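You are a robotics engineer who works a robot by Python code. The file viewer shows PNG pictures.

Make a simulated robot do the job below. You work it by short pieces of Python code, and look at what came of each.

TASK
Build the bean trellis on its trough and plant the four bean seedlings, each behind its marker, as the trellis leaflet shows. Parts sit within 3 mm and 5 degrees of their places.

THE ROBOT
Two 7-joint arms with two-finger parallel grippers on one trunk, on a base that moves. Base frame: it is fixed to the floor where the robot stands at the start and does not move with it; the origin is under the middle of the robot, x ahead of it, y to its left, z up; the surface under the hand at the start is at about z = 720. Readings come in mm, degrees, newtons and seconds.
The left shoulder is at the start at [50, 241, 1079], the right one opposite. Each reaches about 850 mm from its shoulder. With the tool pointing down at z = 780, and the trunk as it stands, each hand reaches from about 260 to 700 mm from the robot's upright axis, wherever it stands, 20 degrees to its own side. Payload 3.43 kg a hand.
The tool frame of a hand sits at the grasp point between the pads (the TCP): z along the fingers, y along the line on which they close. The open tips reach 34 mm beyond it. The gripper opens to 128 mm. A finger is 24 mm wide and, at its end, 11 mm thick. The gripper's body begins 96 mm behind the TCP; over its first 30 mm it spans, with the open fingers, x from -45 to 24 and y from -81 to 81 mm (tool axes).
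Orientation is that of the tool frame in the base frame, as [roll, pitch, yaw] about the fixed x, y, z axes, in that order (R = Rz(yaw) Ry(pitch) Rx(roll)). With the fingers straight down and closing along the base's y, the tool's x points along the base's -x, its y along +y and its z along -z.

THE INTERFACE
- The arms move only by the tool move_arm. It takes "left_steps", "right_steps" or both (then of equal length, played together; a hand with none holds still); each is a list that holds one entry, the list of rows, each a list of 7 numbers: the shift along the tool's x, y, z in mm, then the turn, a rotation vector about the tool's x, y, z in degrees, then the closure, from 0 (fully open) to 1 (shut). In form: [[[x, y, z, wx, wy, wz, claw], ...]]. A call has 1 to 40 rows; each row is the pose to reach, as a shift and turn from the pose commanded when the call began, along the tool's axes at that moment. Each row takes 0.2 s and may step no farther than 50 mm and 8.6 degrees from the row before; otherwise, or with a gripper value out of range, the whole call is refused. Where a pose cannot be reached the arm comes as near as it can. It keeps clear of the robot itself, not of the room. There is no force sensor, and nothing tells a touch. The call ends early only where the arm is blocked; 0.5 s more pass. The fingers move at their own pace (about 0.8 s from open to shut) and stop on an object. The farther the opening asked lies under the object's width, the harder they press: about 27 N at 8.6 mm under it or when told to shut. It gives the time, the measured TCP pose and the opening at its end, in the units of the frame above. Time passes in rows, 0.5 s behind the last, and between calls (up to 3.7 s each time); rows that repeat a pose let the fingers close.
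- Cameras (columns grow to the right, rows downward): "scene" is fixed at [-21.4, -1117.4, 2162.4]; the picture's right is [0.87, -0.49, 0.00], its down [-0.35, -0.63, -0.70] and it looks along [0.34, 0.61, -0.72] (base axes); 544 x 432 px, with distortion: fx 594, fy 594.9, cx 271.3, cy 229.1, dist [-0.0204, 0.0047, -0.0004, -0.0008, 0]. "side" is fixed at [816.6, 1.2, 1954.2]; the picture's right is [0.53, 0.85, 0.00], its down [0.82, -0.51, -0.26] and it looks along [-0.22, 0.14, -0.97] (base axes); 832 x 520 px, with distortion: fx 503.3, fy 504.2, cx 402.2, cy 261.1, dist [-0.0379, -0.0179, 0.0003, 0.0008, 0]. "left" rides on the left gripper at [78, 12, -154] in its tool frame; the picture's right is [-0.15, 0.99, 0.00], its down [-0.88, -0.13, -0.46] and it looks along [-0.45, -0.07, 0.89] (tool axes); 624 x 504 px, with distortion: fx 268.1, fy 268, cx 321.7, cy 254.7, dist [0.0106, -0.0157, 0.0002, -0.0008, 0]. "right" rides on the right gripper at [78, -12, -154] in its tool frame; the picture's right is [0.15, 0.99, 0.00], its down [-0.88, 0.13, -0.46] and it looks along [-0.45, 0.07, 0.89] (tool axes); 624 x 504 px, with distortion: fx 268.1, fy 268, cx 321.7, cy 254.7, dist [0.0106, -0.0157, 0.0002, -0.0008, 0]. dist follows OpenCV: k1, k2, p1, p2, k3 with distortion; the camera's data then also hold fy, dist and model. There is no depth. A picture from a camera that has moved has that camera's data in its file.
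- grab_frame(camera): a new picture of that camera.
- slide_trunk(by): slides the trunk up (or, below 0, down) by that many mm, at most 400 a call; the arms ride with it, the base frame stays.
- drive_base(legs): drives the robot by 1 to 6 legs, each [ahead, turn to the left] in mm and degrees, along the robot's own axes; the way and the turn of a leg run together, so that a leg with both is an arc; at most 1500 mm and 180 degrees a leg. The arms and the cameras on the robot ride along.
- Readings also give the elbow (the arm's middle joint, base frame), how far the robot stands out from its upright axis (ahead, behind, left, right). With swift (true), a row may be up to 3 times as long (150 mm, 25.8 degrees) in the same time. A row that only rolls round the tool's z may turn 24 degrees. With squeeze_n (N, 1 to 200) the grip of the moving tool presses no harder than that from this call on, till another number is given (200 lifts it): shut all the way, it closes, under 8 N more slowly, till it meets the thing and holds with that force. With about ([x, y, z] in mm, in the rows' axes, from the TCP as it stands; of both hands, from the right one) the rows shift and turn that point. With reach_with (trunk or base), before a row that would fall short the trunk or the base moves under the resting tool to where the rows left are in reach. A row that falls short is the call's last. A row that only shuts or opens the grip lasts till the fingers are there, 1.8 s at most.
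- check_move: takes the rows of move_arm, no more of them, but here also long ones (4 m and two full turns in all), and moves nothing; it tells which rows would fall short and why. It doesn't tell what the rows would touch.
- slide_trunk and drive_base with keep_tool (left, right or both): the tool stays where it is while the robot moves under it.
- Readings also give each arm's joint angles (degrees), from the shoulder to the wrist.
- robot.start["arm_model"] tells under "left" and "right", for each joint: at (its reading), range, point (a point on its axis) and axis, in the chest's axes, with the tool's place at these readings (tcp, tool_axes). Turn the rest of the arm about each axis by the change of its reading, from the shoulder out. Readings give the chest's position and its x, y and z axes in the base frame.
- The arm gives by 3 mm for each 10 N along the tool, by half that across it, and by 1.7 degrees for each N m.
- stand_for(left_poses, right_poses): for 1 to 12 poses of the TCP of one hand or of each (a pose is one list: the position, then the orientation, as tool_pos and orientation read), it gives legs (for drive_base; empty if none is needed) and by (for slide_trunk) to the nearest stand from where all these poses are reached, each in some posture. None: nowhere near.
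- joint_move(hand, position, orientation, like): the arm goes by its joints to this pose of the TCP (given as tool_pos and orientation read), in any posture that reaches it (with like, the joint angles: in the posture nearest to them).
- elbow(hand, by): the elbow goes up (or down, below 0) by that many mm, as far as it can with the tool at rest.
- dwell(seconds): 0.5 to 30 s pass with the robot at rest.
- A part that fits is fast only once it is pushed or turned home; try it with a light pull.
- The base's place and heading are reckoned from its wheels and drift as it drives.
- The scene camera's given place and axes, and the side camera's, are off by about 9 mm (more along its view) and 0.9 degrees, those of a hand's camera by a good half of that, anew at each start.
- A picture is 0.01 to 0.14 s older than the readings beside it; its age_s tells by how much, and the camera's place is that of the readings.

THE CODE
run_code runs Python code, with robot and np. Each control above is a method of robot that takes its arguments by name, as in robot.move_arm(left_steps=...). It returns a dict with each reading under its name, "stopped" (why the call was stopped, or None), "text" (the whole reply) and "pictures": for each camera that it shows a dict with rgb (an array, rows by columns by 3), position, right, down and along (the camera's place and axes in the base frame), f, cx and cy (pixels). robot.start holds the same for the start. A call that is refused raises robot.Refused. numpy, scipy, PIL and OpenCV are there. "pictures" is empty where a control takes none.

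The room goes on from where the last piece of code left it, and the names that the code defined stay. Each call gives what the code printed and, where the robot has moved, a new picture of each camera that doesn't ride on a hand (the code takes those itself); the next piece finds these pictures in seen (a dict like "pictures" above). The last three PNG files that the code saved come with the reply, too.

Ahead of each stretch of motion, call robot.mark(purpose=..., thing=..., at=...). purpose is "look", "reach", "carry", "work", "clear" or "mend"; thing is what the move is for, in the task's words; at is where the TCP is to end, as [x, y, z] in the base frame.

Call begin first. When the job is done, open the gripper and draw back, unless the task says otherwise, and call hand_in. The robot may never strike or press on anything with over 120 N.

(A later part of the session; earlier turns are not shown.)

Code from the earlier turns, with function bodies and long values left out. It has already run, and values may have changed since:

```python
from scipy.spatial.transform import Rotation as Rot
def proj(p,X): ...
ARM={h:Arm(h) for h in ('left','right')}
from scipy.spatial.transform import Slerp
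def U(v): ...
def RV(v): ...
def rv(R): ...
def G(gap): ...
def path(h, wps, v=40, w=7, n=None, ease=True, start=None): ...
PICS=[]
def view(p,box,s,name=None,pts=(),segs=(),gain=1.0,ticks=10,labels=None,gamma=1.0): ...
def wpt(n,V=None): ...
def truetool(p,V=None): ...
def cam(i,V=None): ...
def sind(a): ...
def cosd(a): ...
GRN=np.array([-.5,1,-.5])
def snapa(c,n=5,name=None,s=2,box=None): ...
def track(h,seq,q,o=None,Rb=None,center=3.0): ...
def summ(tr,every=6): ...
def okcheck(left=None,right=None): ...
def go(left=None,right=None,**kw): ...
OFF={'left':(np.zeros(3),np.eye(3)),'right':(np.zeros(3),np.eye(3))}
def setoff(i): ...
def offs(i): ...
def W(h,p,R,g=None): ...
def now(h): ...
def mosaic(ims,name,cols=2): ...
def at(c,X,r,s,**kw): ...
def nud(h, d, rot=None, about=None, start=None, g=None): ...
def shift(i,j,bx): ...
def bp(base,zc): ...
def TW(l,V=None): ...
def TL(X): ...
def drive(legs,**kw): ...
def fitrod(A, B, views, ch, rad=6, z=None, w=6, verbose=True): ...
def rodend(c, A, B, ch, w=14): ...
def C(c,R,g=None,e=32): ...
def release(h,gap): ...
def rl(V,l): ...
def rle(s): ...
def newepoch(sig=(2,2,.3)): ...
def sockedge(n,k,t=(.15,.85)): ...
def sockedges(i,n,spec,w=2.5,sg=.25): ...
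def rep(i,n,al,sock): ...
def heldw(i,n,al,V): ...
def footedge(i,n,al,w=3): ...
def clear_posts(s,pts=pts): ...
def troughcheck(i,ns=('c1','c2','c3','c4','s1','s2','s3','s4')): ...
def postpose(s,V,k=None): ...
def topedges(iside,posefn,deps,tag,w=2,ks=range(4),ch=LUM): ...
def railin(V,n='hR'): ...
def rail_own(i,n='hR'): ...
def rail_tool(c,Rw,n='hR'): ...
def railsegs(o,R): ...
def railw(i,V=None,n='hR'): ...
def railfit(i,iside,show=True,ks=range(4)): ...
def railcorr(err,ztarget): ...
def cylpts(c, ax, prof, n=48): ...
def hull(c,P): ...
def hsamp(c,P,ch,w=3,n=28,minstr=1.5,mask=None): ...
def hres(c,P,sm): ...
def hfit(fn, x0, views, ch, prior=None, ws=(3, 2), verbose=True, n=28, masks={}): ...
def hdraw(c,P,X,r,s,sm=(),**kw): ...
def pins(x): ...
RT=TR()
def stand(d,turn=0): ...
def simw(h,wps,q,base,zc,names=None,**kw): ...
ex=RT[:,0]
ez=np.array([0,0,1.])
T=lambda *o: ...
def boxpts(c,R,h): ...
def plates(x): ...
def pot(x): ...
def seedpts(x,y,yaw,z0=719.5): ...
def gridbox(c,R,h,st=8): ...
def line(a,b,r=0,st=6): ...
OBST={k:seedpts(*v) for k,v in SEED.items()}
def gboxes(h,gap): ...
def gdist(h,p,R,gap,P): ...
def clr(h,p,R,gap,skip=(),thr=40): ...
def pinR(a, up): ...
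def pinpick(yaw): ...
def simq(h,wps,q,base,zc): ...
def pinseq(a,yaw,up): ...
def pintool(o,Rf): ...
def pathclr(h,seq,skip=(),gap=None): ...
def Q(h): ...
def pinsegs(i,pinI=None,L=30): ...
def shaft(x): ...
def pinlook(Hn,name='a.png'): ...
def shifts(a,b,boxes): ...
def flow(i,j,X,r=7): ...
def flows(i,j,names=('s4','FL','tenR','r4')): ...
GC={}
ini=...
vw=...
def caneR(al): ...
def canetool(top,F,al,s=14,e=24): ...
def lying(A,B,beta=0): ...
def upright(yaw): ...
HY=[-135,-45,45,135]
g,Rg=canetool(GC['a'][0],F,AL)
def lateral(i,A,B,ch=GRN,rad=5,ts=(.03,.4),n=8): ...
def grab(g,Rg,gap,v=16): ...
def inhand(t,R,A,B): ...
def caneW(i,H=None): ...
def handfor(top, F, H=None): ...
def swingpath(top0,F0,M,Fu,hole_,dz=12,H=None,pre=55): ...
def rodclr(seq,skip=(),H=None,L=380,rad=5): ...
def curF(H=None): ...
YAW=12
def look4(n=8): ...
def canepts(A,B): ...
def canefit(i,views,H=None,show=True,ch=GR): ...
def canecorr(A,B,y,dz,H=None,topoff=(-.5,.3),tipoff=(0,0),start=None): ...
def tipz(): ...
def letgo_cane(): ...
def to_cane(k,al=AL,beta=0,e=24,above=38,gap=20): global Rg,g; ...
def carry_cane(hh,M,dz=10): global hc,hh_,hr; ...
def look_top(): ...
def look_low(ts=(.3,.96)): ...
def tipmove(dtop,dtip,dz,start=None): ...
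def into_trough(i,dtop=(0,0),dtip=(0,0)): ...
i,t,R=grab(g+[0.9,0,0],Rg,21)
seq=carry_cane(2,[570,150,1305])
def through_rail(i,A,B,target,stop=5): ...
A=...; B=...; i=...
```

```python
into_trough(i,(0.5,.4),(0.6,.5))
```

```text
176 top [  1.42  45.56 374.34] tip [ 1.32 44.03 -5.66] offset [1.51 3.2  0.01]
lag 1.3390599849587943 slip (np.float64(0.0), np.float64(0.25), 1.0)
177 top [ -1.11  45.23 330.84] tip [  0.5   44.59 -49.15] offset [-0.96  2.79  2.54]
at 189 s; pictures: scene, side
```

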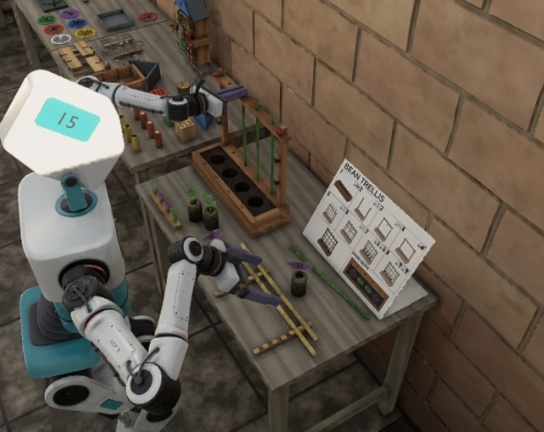

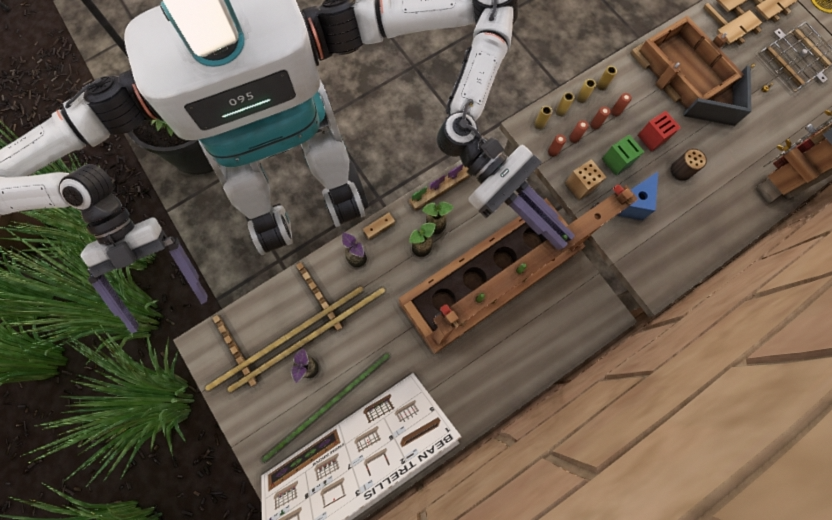

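```python
A,B=fitrod(*ini['d'],vw['d']+[(118,(.03,.35)),(165,(.03,.97))],GRN,rad=5.0,w=4,z=724.5,verbose=True); ax=U(A-B); A=A+ax*((GC['d'][0]-A)@ax); GC['d']=(A,A-380*ax); print(GC['d'])
OBST['c3']=line(TW([0,HY[2],0]),TW([0,HY[2],330]),5)
F=lying(*GC['d']); g,Rg=canetool(GC['d'][0],F,0,e=29.5); print(g,clr('left',g,Rg,24,thr=60))
Hd=(np.array([14,0,29.5]),np.array([-1,0,0.]))
def swingpath(top0,F0,M,Fu,hole_,dz=12,H=None,pre=55,via=()):
    x0=F0[:,0]; axis=U(np.cross(x0,ez)); ang=np.degrees(np.arccos(x0@ez)); tw=rv((RV(axis*ang)@F0).T@Fu)[0]; wps=[]
    for t in np.linspace(0,1,7)[1:]:
        F=RV(axis*ang*t)@F0@RV([tw*t,0,0]); wps.append(W('left',*handfor(top0+(np.array(M)-top0)*t,F,H)))
    end=hole_+ez*(380+dz)
    wps+=[W('left',*handfor(np.array(v,float),Fu,H)) for v in via]+[W('left',*handfor(end-ex*pre+ez*8,Fu,H)),W('left',*handfor(end,Fu,H))]
    return wps
for d in(60,80):
  base=stand(d); o,Rb=bp(base,1090)
  for yaw in(0,12):
    st=(*W('left',g+[-25,0,170],Rg)[:2],1.); q=ARM['left'].ik(Rb.T@(st[0]-o),Rb.T@st[1],np.array([100,20,-105,70,95,-75,0.]))[0]
    s1=path('left',[W('left',g,Rg),W('left',g+[0,0,75],Rg)],start=st)
    s2=path('left',swingpath(GC['d'][0]+[0,0,75],F,[685,20,1300],upright(yaw),TW([0,135,291.5]),H=Hd,via=[[655,200,1400]]),start=s1[-1])
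    s3=path('left',[W('left',*handfor(TW([0,135,330]),upright(yaw),Hd))],start=s2[-1])
    print(d,yaw,len(s2),pathclr('left',s2,gap=10,skip=('gd',)),rodclr(s2,H=Hd,skip=('gd',))); summ(track('left',s1+s2+s3,q,o,Rb),6 if d==80 and yaw==12 else 0)
```

```text
view 116 12 res 0.10 dia 9.7
   view 4 11 res 1.09 dia 9.1
   view 115 10 res 0.63 dia 8.1
   view 117 12 res 0.28 dia 10.7
   view 118 12 res 0.11 dia 9.1
   view 165 12 res 0.10 dia 9.7
(array([710.53,  18.9 , 725.69]), array([ 763.09, -357.44,  726.16]))
[712.46   5.08 755.21] {'postR': (18.8, 7), 'leaflet': (46.7, 2), 'gd': (6.7, 0)}
60 0 36 {'postR': (30.0, 7)} {'P2': 41.8, 'rail': 7.0}
  max err 0.2 min margin 9 min elbow z 1041
60 12 35 {'postR': (30.5, 7)} {'P2': 42.1, 'rail': 7.0}
  max err 0.2 min margin 6 min elbow z 1041
80 0 36 {'postR': (30.0, 7)} {'P2': 41.8, 'rail': 7.0}
  max err 0.2 min margin 9 min elbow z 1045
80 12 35 {'postR': (30.5, 7)} {'P2': 42.1, 'rail': 7.0}
  max err 0.2 min margin 6 min elbow z 1045
      [ 101.    8. -103.   57.  105.  -86.  -26.] [ 506.  240. 1143.] 0.0
      [ 82.   4. -96.  43.  89. -80. -32.] [ 505.  214. 1045.] 0.2
      [  98.    2. -105.   51.   96.  -88.  -25.] [ 504.  204. 1129.] 0.2
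      [ 116.  -14. -118.   55.   89. -103.  -26.] [ 452.  128. 1212.] 0.0
      [ 135.  -15. -122.   75.   77. -105.  -43.] [ 399.  135. 1291.] 0.0
      [ 150.    5. -114.   97.   61.  -94.  -76.] [ 363.  244. 1355.] 0.0
      [ 157.   43. -103.  110.   56.  -93. -105.] [ 332.  442. 1309.] 0.0
      [ 153.   64.  -89.   90.   56.  -80. -145.] [ 315.  520. 1226.] 0.2
      [ 130.   76.  -80.  103.   45.  -71. -136.] [ 321.  544. 1154.] 0.1
      [  96.   97.  -87.  127.   11.  -55. -100.] [ 236.  573. 1089.] 0.1
      [ 93.  97. -87. 128.   7. -55. -96.] [ 234.  574. 1090.] 0.1
at 189 s; pictures: none, as the robot has not moved
```

```python
letgo_cane()
A=GC['d'][0].copy(); A[2]=725; B=GC['d'][1].copy(); B[2]=725; GC['d']=(A,B); OBST['gd']=line(A,B,5)
F=lying(*GC['d']); g,Rg=canetool(GC['d'][0],F,0,e=29.5)
dv=70*np.array([cosd(-9.6),sind(-9.6),0])
R0=now('left')[1]; back=-U(R0[:,2]*[1,1,0]); s1=[nud('left',back*14+ez*2),nud('left',back*42+ez*4)]
OFF['left']=(np.array([0,4.,-1.5]),np.eye(3))
Rm2=Slerp([0,1],Rot.from_matrix([Rg,R0]))(.55).as_matrix()
s2=path('left',[W('left',[620,190,1030],Rm2),W('left',g+[-15,-3,110]-dv,Rg,G(26))],start=s1[-1])
seq=s1+s2; print(len(seq),pathclr('left',seq)); summ(track('left',seq,Q('left')),6); print(clr('left',g+[-15,-3,110],Rg,26,thr=60),okcheck(seq))
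```

```text
gap 25.7
19 {'rail': (10.3, 0), 'c3': (7.7, 2)}
  max err 0.2 min margin 9 min elbow z 1117
      [ 120.   69. -112.  116.   23.  -69.  -95.] [ 284.  538. 1150.] 0.2
      [ 115.   43. -102.  114.   52. -104.  -64.] [ 373.  434. 1193.] 0.0
      [ 109.   19. -101.   81.   82.  -99.  -37.] [ 419.  308. 1185.] 0.0
      [ 95.   6. -99.  49. 100. -87. -29.] [ 431.  236. 1117.] 0.2
      [ 95.   6. -99.  49. 100. -87. -29.] [ 431.  236. 1117.] 0.2
{'postR': (23.8, 7), 'rail': (31.9, 7), 'pinR': (52.5, 7)} True
at 190 s; pictures: scene, side
```

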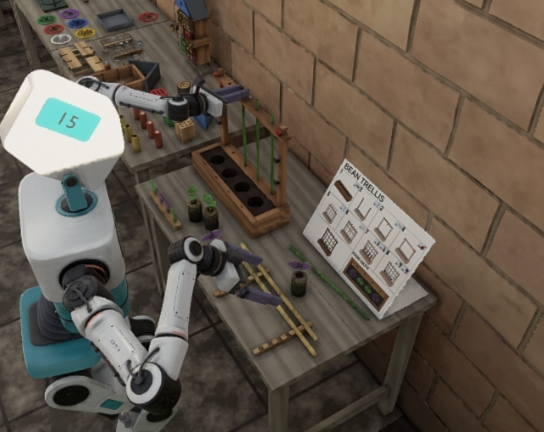

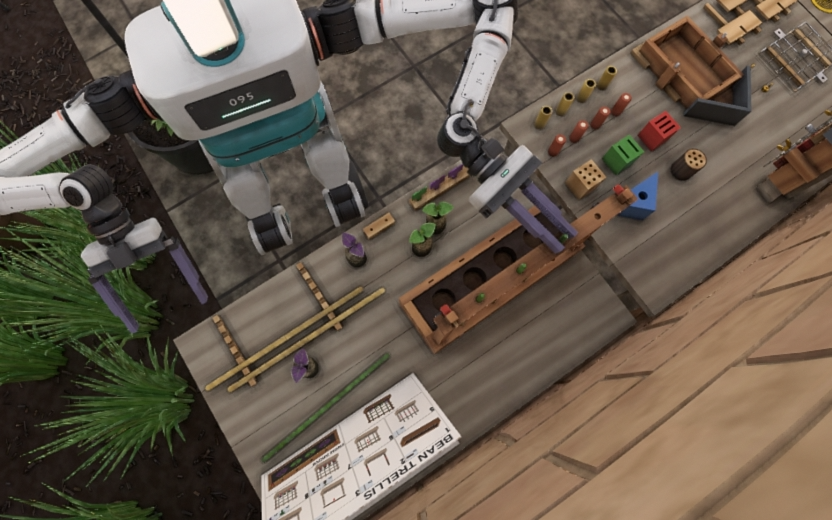

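```python
s2=path('left',[W('left',[620,190,1030],Rm2),W('left',g+[-20,-12,90]-dv,Rg,G(26))],start=s1[-1])
seq=s1+s2; print(pathclr('left',seq),clr('left',g+[-20,-12,90],Rg,26,thr=60))
robot.mark(purpose='reach',thing='green cane',at=g.tolist())
go(left=seq,quiet=True)
i0=snapa('left',4)['id']
drive([[70,0]])
i=snapa('left',6,'a.png',2)['id']; r_=snapa('right',5,'b.png',2)['id']; j=snapa('side',6)['id']; print(i0,i,r_,j)
```

```text
{'rail': (10.3, 0), 'c3': (7.7, 2)} {'postR': (32.7, 7), 'rail': (53.6, 7)}
stopped: None
left tcp [693.6  -6.6 846.2] err [1.89 4.64 0.2 ] rot err [-0.03, 0.2, 0.01] gap 25.7 q [89.9, 5.7, -92.1, 50.1, 91.5, -88.5, -27.7] elb [503.5, 223.1, 1090.5]
right tcp [ 502.6 -306.2 1046. ] err [ 2.42  1.33 -1.  ] rot err [0.25, 0.27, 0.22] gap 128.0 q [111.3, 74.3, -84.1, 137.4, -107.9, 81.3, -117.1] elb [157.1, -513.5, 1132.6]
t 195.6 chest [105.3, 37.0, 1089.6] base [104.4, 37.4, -9.7]
178 179 180 181
at 196 s; pictures: scene, side, a.png, b.png
```

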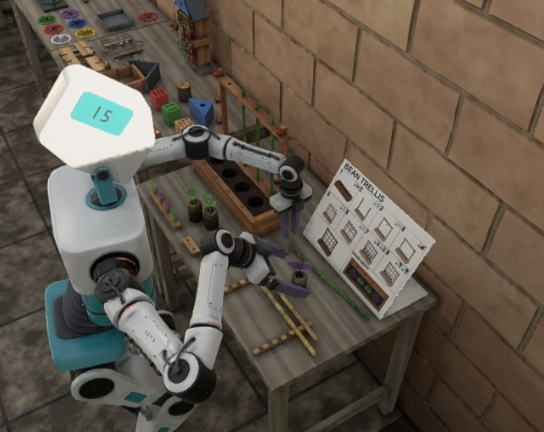

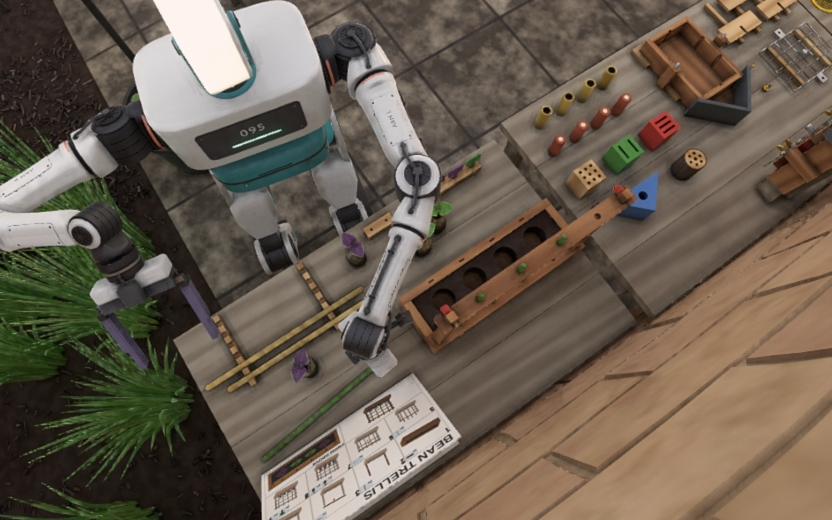

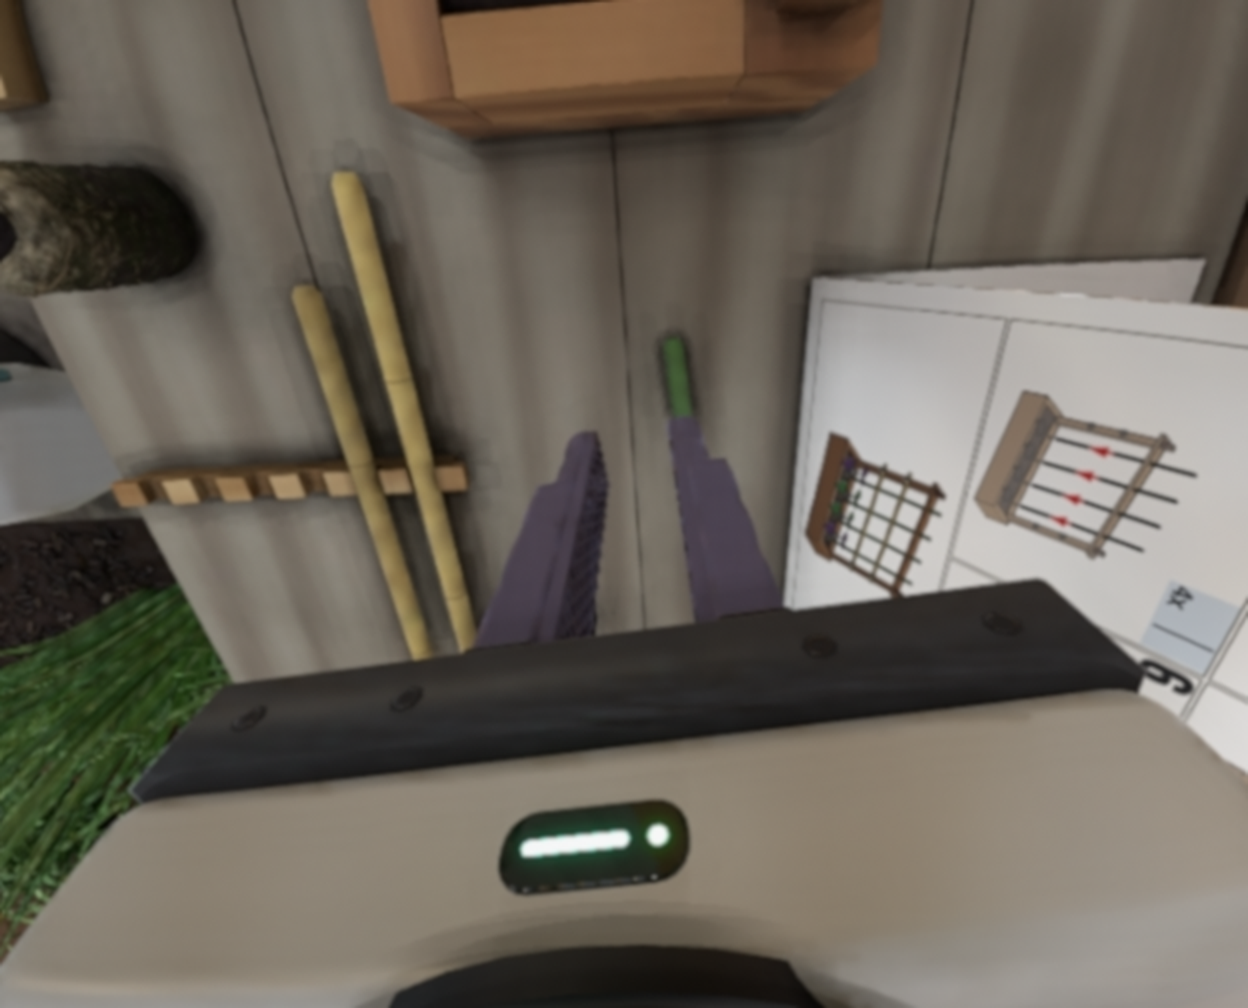

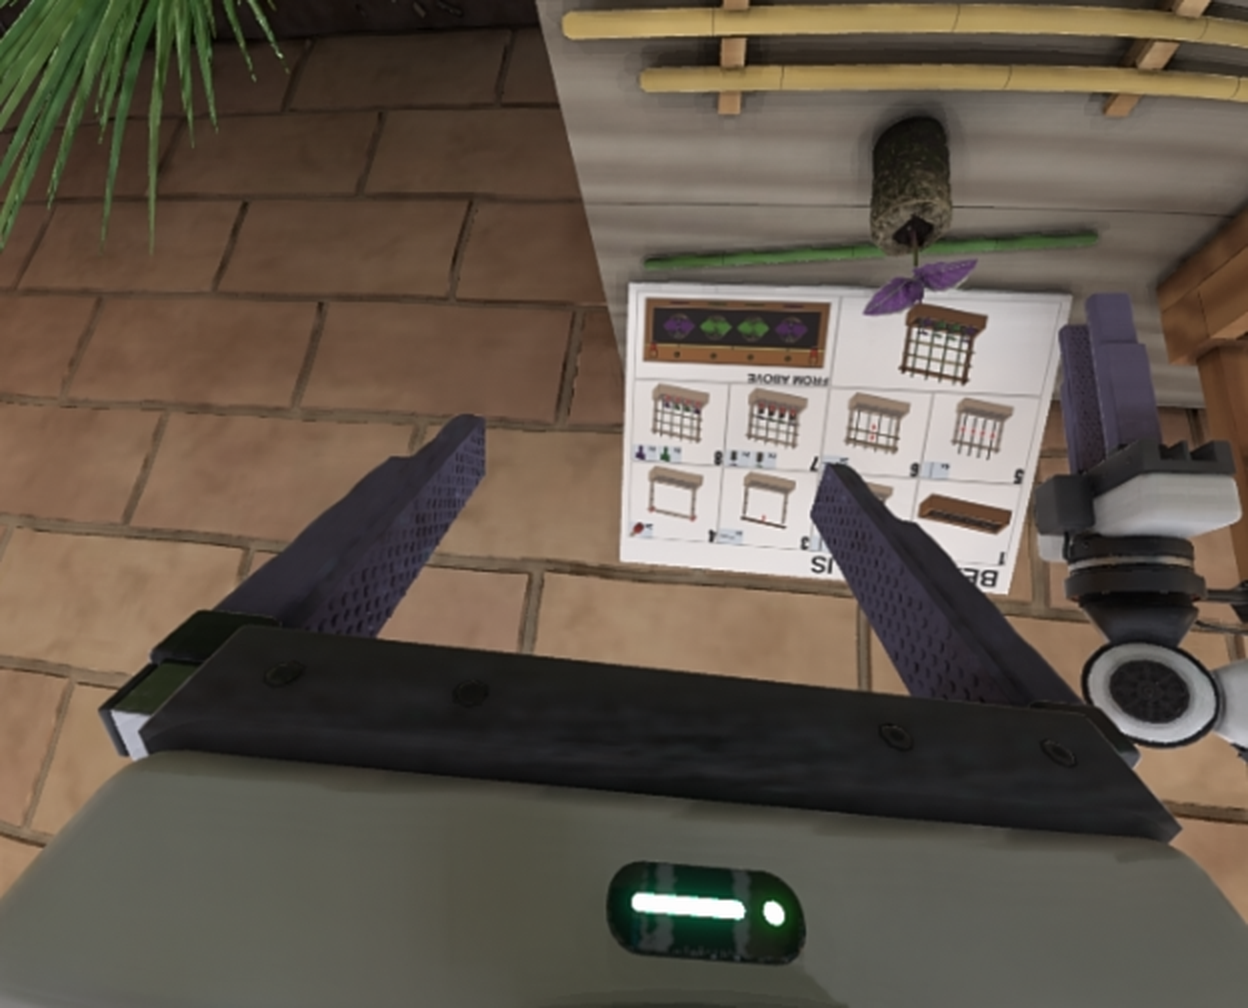

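```python
L3=[(178,'lBL'),(179,'lBL'),(180,'lBL'),(180,'lBR'),(133,'lBL'),(133,'lBR')]
mosaic([at(cam(i),wpt(n),10,16,pts=[wpt(n)],ticks=5) for i,n in L3],'a.png',6)
for i in(178,179): print(i,lateral(i,*GC['d'],ts=(.03,.12),n=4),rodend(cam(i),*GC['d'],GRN),[proj(cam(i),wpt('lBL'))])
for i in(133,180): print(i,lateral(i,*GC['d'],ts=(.03,.97),n=8),proj(cam(i),[wpt('lBL'),wpt('lBR')]))
```

```text
178 [(11, 0.55), (23, 0.64), (34, 0.88), (46, 0.76)] [710.39  19.9  725.  ] [array([475.35, 151.22])]
179 [(11, 0.66), (23, 0.63), (34, 0.61)] [710.42  19.65 725.  ] [array([405.3 , 139.21])]
133 [(11, 2.08), (62, 3.11), (113, 1.78), (216, 3.53), (267, 2.2), (318, 3.61), (369, 2.38)] [[507.16 167.79]
 [311.78 161.55]]
180 [(11, -0.29), (62, 0.95), (113, 1.11), (164, 3.65), (216, 1.31), (267, 1.47), (318, 1.34), (369, 2.02)] [[536.16 147.  ]
 [314.7  141.33]]
at 196 s; pictures: a.png
```

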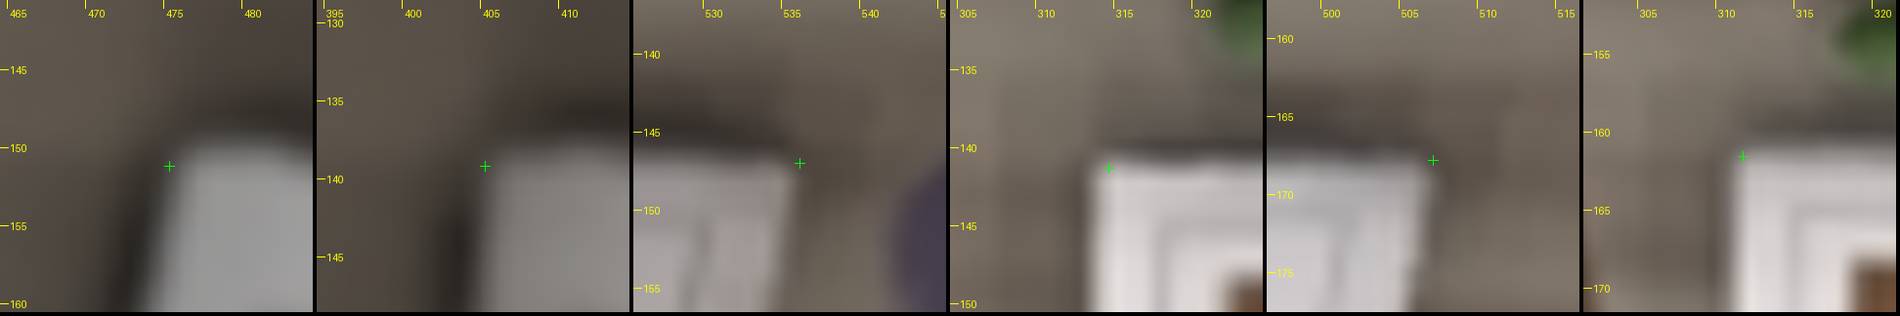

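```python
GC['d']=(GC['d'][0]+[.5,.7,0],GC['d'][1]+[.5,.7,0]); F=lying(*GC['d']); g,Rg=canetool(GC['d'][0],F,0,e=30)
setoff(179); print(OFF['left'][0],rv(OFF['left'][1])); OFF['left']=(OFF['left'][0]+[0,0,-.5],RV([0.05,.15,-.05]))
go(left=path('left',[W('left',g+[0,0,30],Rg,G(24)),W('left',g,Rg,G(22))],v=22))
i=snapa('left',5)['id']; r_=snapa('right',6)['id']; t,R=truetool(PICS[i]); print(i,r_,'tool error',t-g,rv(R@Rg.T),offs(i)[0])
A,B=GC['d']
mosaic([at(cam(i),A-F[:,0]*10,40,10,gamma=.8,segs=[[A,B]]),at(cam(r_),A-F[:,0]*14,32,13,gamma=.8,segs=[[A,B]])],'a.png',2)
```

```text
[ 1.98  4.24 -1.13] [-0.03  0.25 -0.  ]
left tcp [710.9   6.1 756.6] err [-0.33  3.76 -0.03] rot err [-0.16, 0.22, -0.14] gap 22.6 q [80.9, 3.2, -92.9, 40.2, 87.0, -80.9, -34.6] elb [498.6, 210.3, 1043.4]
t 198.0 chest [105.4, 37.0, 1089.7] base [104.8, 37.3, -9.7]
182 183 tool error [-1.88 -0.04  0.94] [-0.17  0.13 -0.1 ] [ 0.1  4.2 -0.7]
at 198 s; pictures: scene, side, a.png
```

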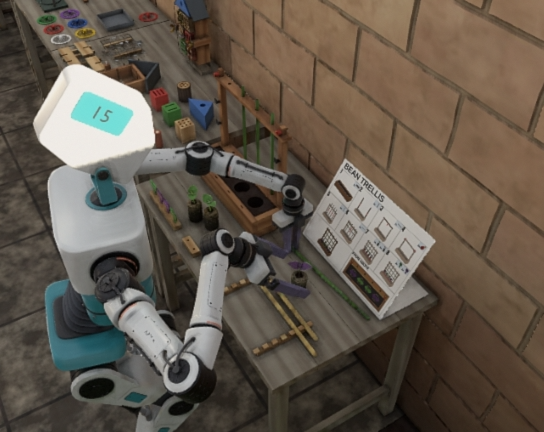

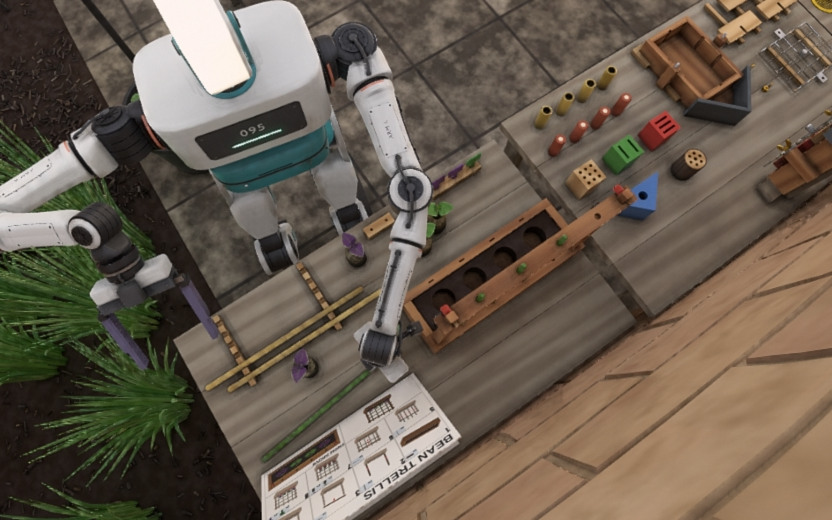

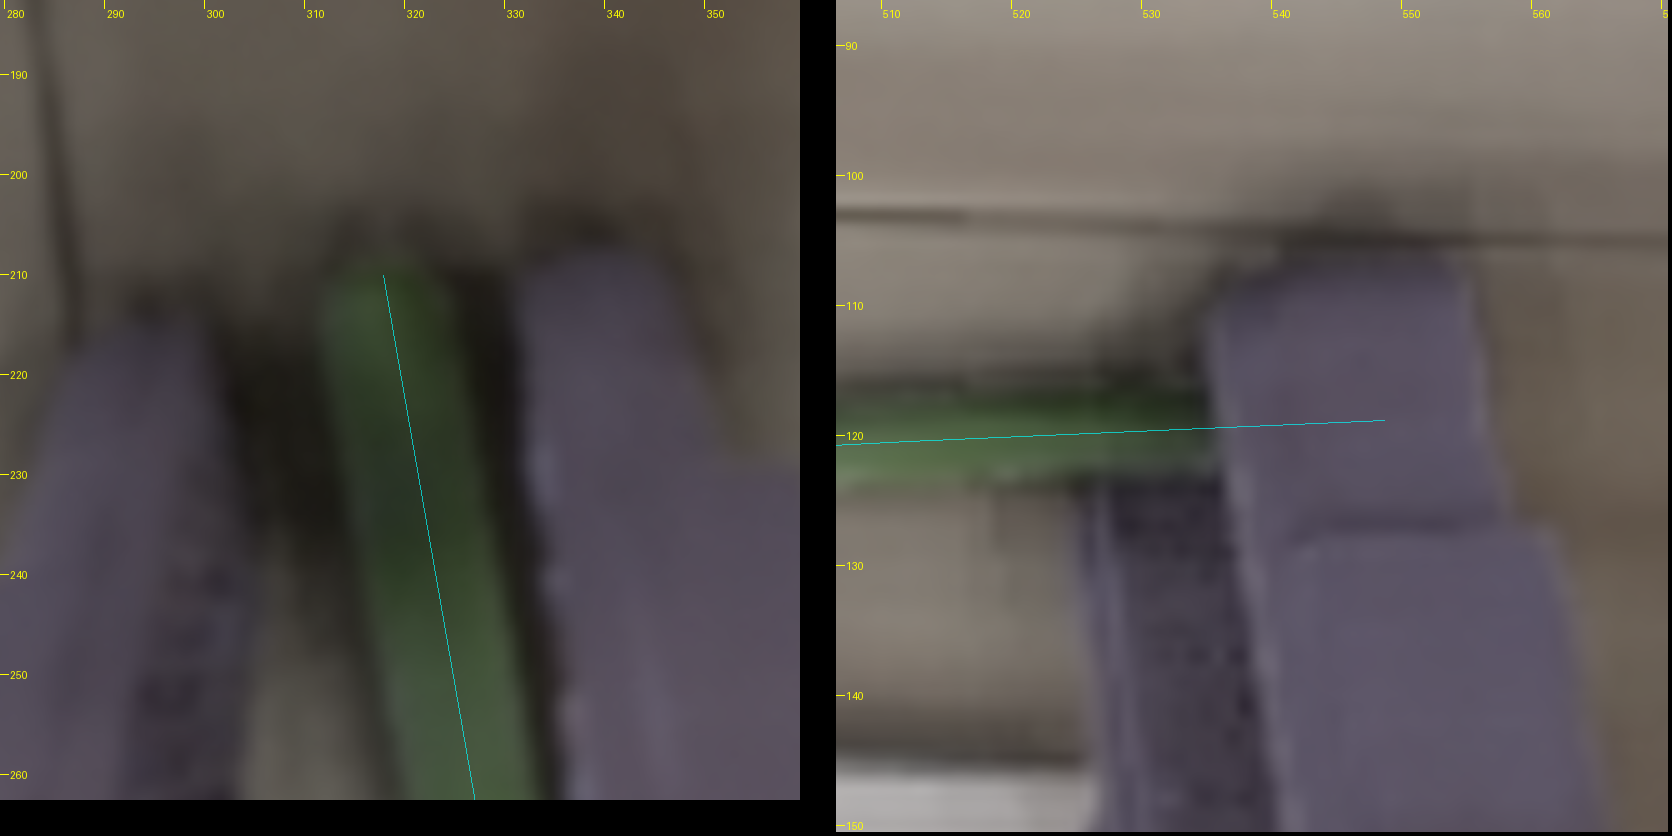

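```python
a=nud('left',[1.2,0,-1.3]); go(left=[a,(a[0],a[1],1.0)])
i=snapa('left',5)['id']; t,R=truetool(PICS[i]); print(i,'tool error',t-g,rv(R@Rg.T),offs(i)[0]); HC=inhand(t,R,*GC['d']); OBST.pop('gd'); setoff(i)
robot.mark(purpose='carry',thing='green cane',at=handfor(TW([0,135,330]),upright(5))[0].tolist())
go(left=path('left',[nud('left',[0,0,20]),nud('left',[-3,0,75])],v=25))
i=snapa('left',3)['id']; j=snapa('side',5)['id']; k=snapa('scene',5)['id']
A,B=caneW(i); print(A,B); A2,B2=fitrod(A,B,[(j,(.25,.97)),(k,(.25,.97))],GRN,rad=5,w=5); print(A2-A,B2-B)
mosaic([at(cam(j),(A+B)/2,100,4,segs=[[A,B]]),at(cam(k),(A+B)/2,80,5,segs=[[A,B]])],'a.png',2)
```

```text
left tcp [712.6   7.  753.3] err [ 0.17  4.65 -2.03] rot err [-0.16, 0.22, -0.14] gap 8.6 q [80.7, 2.8, -92.9, 39.3, 86.9, -80.7, -35.1] elb [497.4, 211.6, 1039.9]
t 198.9 chest [105.4, 36.9, 1089.6] base [104.8, 37.3, -9.7]
184 tool error [-0.62  0.09 -1.43] [-0.2   0.11 -0.15] [ 0.17  4.32 -1.76]
top in hand [13.92  0.63 28.52] dir [-1.  0.  0.] tilt 0.19 skew 0.15
left tcp [711.5   6.1 829.2] err [ 2.07  3.76 -1.13] rot err [-0.06, 0.23, -0.14] gap 8.6 q [88.0, 5.5, -91.9, 45.4, 90.2, -87.1, -32.1] elb [503.9, 223.8, 1076.3]
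t 200.5 chest [105.6, 37.8, 1092.1] base [104.8, 37.3, -9.7]
[708.93  19.35 800.92] [ 760.97 -357.07  800.59]
   view 186 12 res 0.06 dia 9.5
   view 187 12 res 0.11 dia 10.7
[-1.22 -0.17  0.2 ] [-0.88 -0.12 -0.92]
at 201 s; pictures: scene, side, a.png
```

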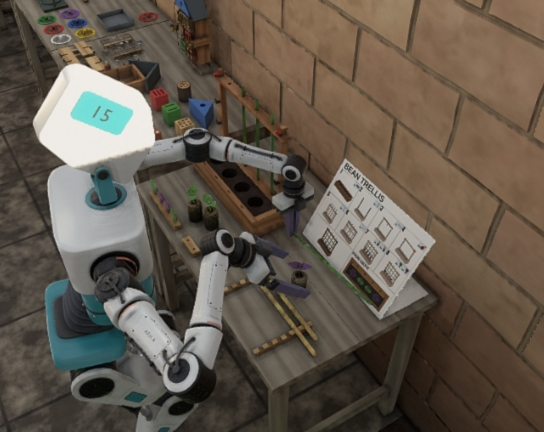

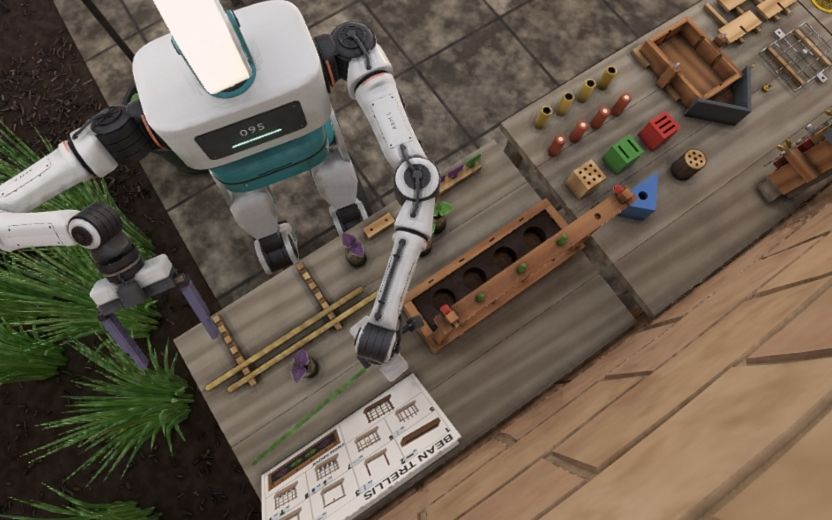

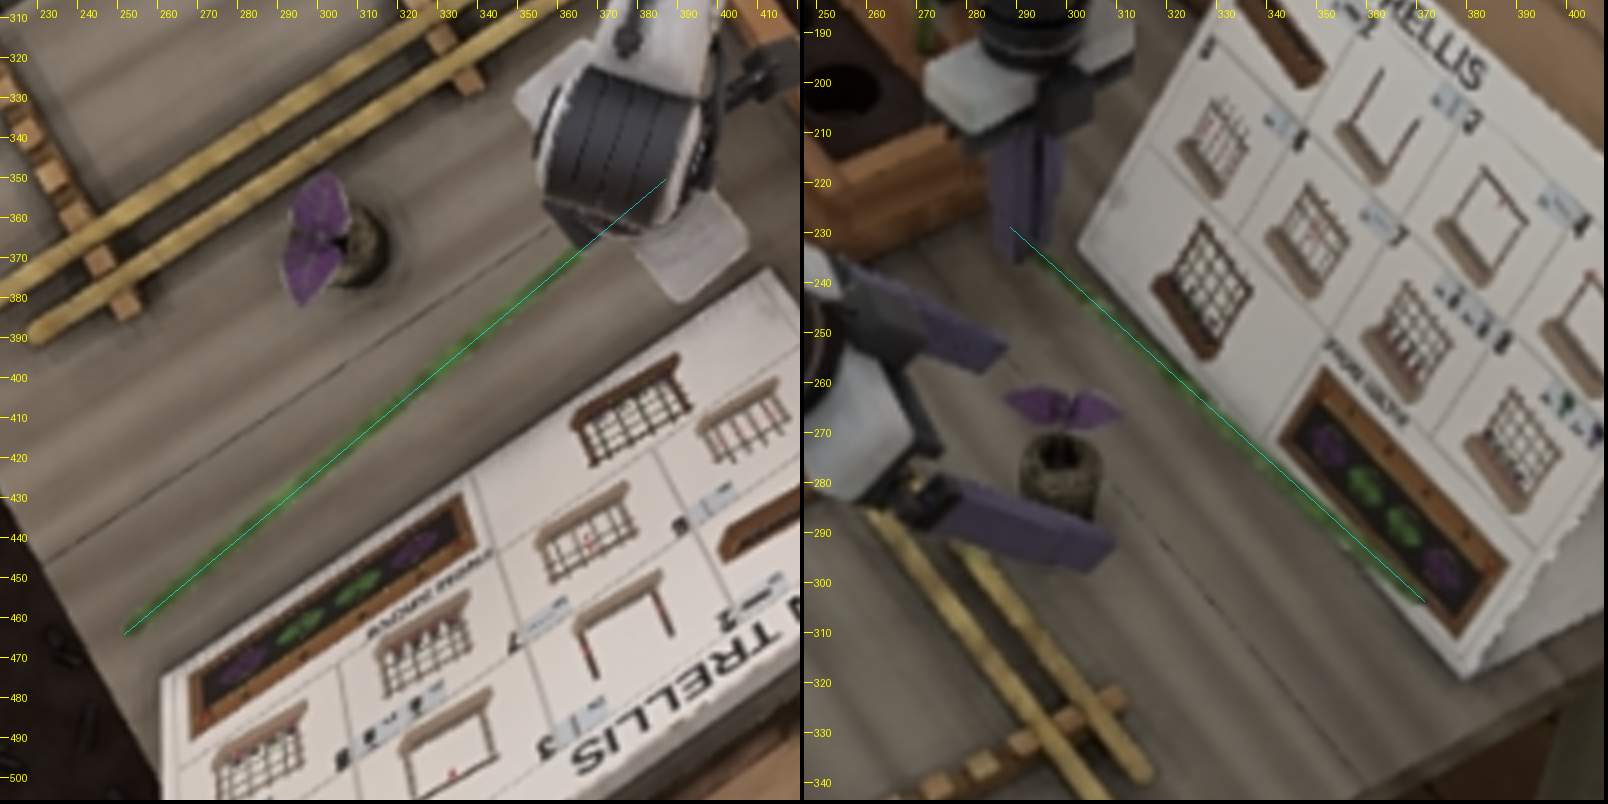

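```python
YAW=3; hh_=3; hr=TW([-.4,HY[3],291.5]); hc=TW([0,HY[3],0])
setoff(185); top0,F0=curF(); OFF['left']=(np.array([0.9,3.8,-1.0]),np.eye(3))
seq=path('left',swingpath(top0,F0,[685,20,1300],upright(YAW),hr,dz=11,via=[[655,200,1400]])); print(len(seq),pathclr('left',seq,gap=10),rodclr(seq)); summ(track('left',seq,Q('left')),0)
go(left=seq)
i,j,k,A,B=look_top(); print(offs(i)[0],rv(offs(i)[1]))
```

```text
36 {'postR': (29.5, 7)} {'P2': 41.0, 'rail': 6.0}
  max err 0.2 min margin 9 min elbow z 1096
left tcp [ 707.3  465.5 1468.6] err [ 4.6   5.64 -0.81] rot err [0.01, 0.11, 0.1] gap 8.6 q [146.5, 64.2, -88.9, 77.9, 64.4, -64.3, -156.0] elb [321.4, 518.6, 1218.5]
t 208.2 chest [104.1, 37.8, 1091.7] base [104.8, 37.3, -9.7]
188 189 190
   view 189 21 res -0.08 0.27 dia 9.3
   view 190 21 res 0.03 0.08 dia 11.0
   shift [-0.3  -0.17 -0.02 -0.73] top [  2.61 136.2  682.78] tip [  2.21 136.23 302.78]
   rail hole in scene [ -0.97 134.43 291.5 ] False
[ 4.13  5.23 -0.68] [0.09 0.11 0.18]
at 208 s; pictures: scene, side, a.png
```

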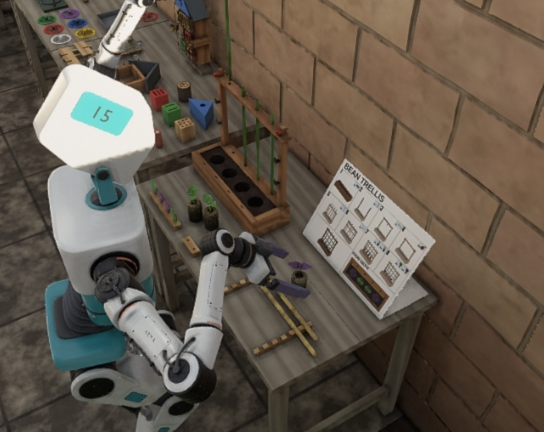

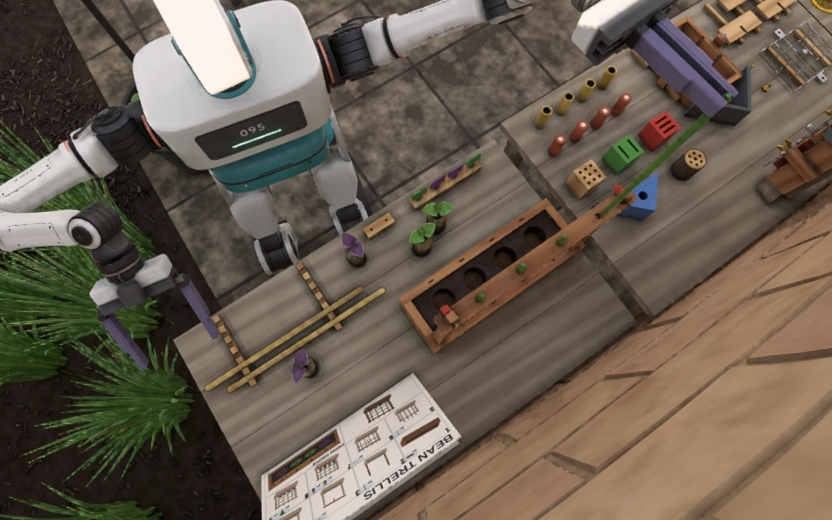

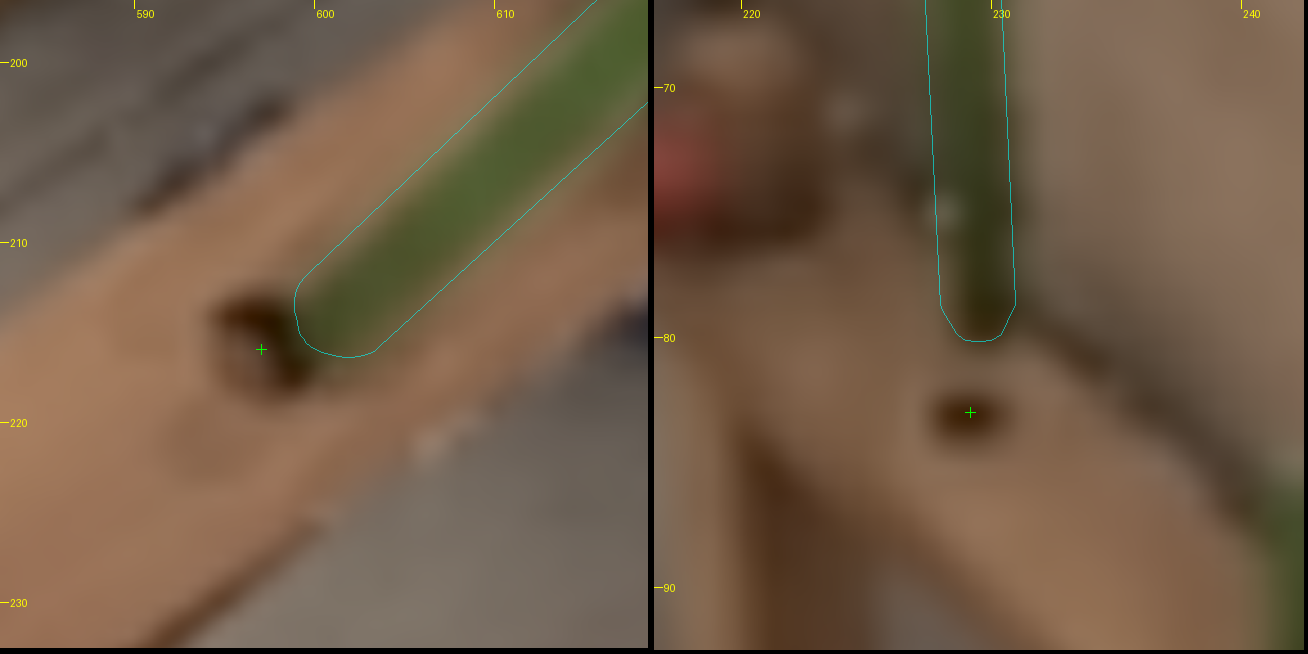

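```python
go(left=path('left',[nud('left',RT@[-1.9,-.7,-6.5])],n=2),quiet=True)
i,j,k,A,B=look_top(); print(offs(i)[0],rv(offs(i)[1]))
```

```text
191 192 193
   view 192 23 res -0.04 0.26 dia 9.3
   view 193 22 res 0.02 0.07 dia 11.3
   shift [ 0.24 -0.05  0.79 -0.29] top [  0.38 135.68 676.12] tip [  0.61 135.71 296.12]
   rail hole in scene [  5.01 142.45 291.5 ] True
[ 3.27  5.23 -0.85] [0.04 0.05 0.22]
at 209 s; pictures: scene, side, a.png
```

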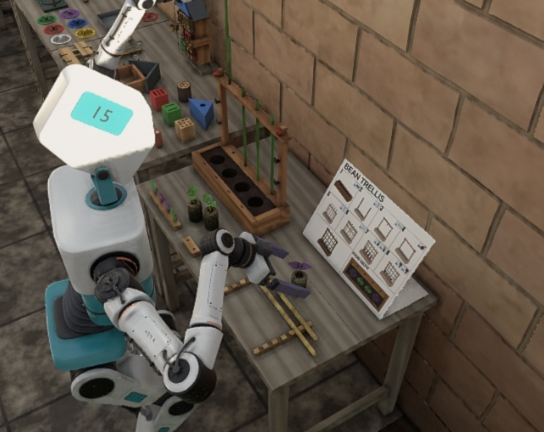

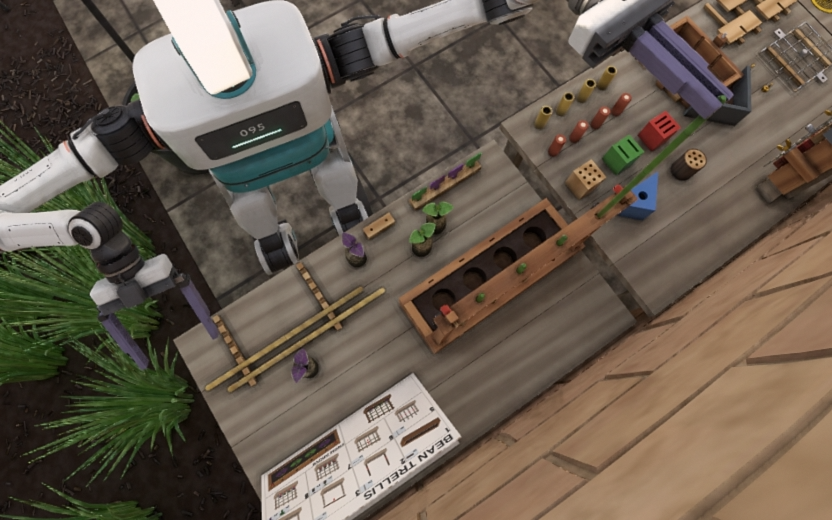

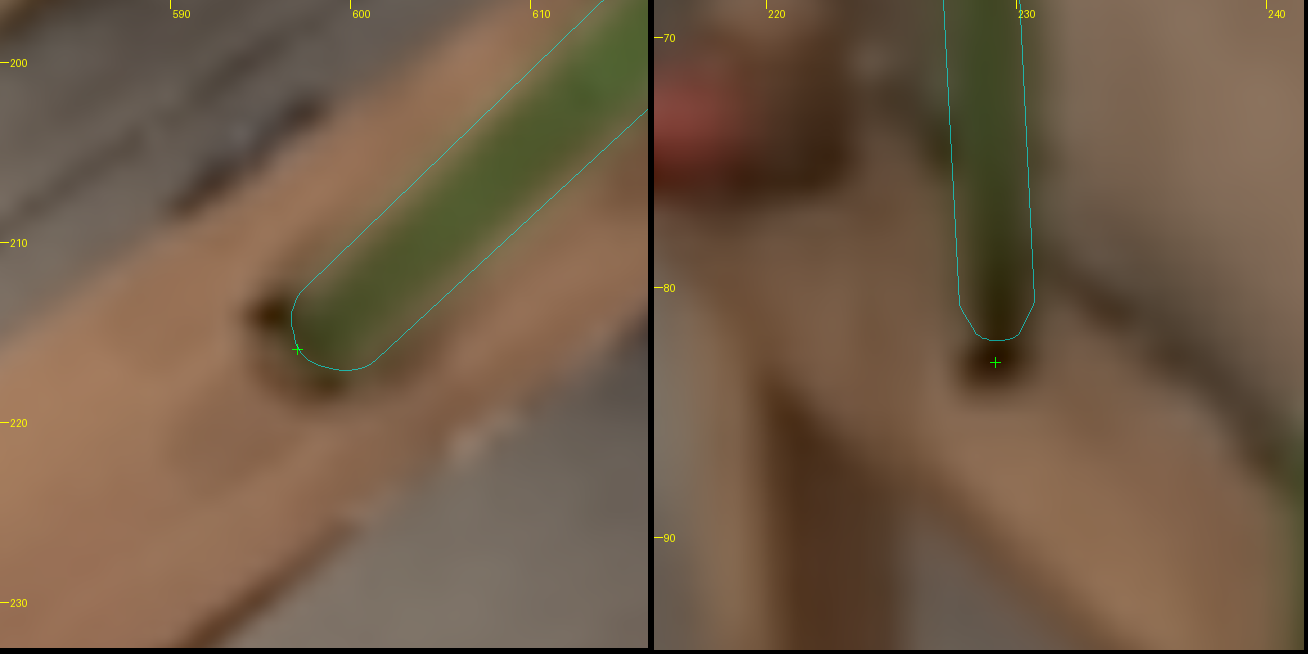

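```python
def through_rail(i,A,B,target,stop=5,ob_=(1.0,3.7),cs=(-.7,-.3)):
    lb=TL(B); d=np.array([target[0]-lb[0],target[1]-lb[1],0]); z0=offs(i)[0][2]; h=lb[2]-291.5; print('corr',d,h)
    a=nud('left',RT@d-ez*max(h-3,1.5)); b=nud('left',RT@d-ez*(h+8))
    go(left=[a]+path('left',[b],n=3,start=a,ease=False),quiet=True)
    i2,j2,k2=[snapa(c,4)['id'] for c in('left','side','scene')]; lag=offs(i2)[0][2]-z0; sl=shift(i,i2,(306,206,326,226)); print('lag',lag,'slip',sl,offs(i2)[0],rv(offs(i2)[1]))
    if lag>2.2 or abs(sl[1])>.8: print('NOT FREE'); return None
    A,B=canefit(i2,[(j2,(.3,.9)),(k2,(.25,.9))]); la=TL(A); lb=TL(B)
    do=np.array([*ob_,0])-offs(i2)[0]; dr=np.radians(np.array([.05,.2,0])-rv(offs(i2)[1]))
    ka,kb=[TL(x) for x in caneW(i2)]; ptop=ka[:2]+do[:2]+cs; tilt=(lb-la)[:2]+[-380*dr[1],380*dr[0]]
    dtop=np.array([-.4,HY[hh_]+.1])-ptop; dtip=dtop-tilt+[.2,-.1]; print('descent',dtop,dtip); dz=stop-lb[2]
    s=path('left',[tipmove(dtop,dtip,dz+20)],v=30,ease=False)+[tipmove(dtop,dtip,dz+x) for x in(8,2.5,0)]
    summ(track('left',s,Q('left')),0); go(left=s); return True
if through_rail(i,A,B,(-.3,135.1),ob_=(1.7,4.6),cs=(-.2,-.2)): i,j,k,A,B=look_low(); print(offs(i)[0],rv(offs(i)[1]))
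```

```text
corr [-0.91 -0.61  0.  ] 4.62229990805622
lag -0.30791764273431 slip (np.float64(0.0), np.float64(1.0), 0.97) [ 3.19  4.84 -1.16] [0.11 0.12 0.17]
NOT FREE
at 210 s; pictures: scene, side
```

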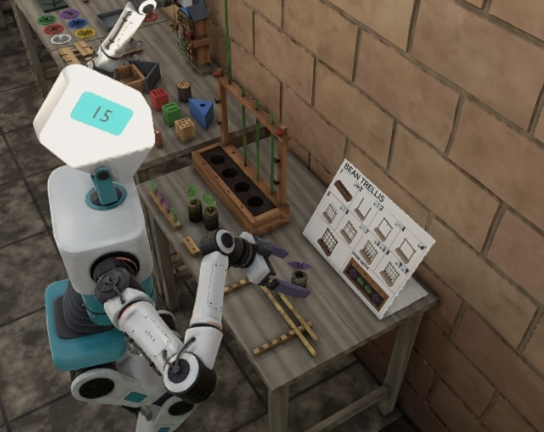

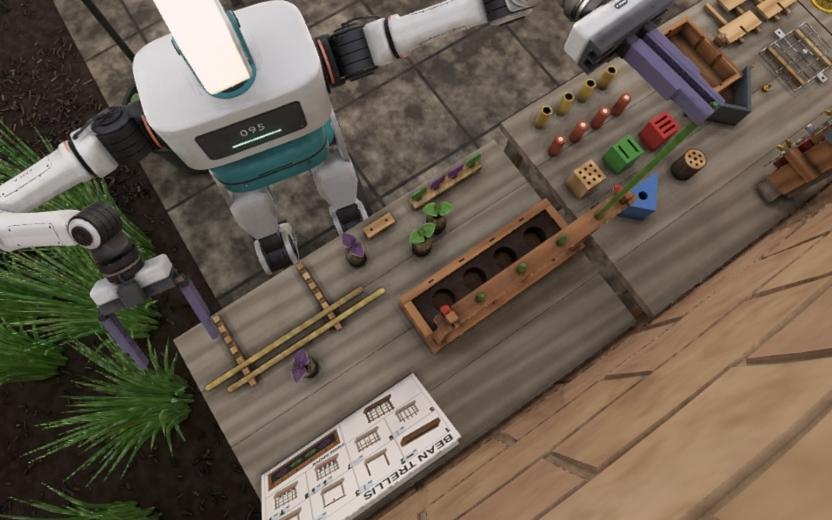

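```python
A,B=canefit(194,[(195,(.3,.9)),(196,(.25,.9))])
mosaic([view(cam(191),(298,195,335,240),13,gamma=.7),view(cam(194),(298,195,335,240),13,gamma=.7),hdraw(cam(195),canepts(A,B),B,16,18,gamma=.8,pts=[hr]),hdraw(cam(196),canepts(A,B),B,12,24,gamma=.8,pts=[hr])],'a.png',3)
```

```text
view 195 24 res -0.04 0.20 dia 9.2
   view 196 23 res 0.06 0.09 dia 11.2
   shift [ 0.17 -0.27  1.07 -1.17] top [ -0.69 134.43 663.16] tip [ -0.56 134.26 283.16]
at 210 s; pictures: a.png
```

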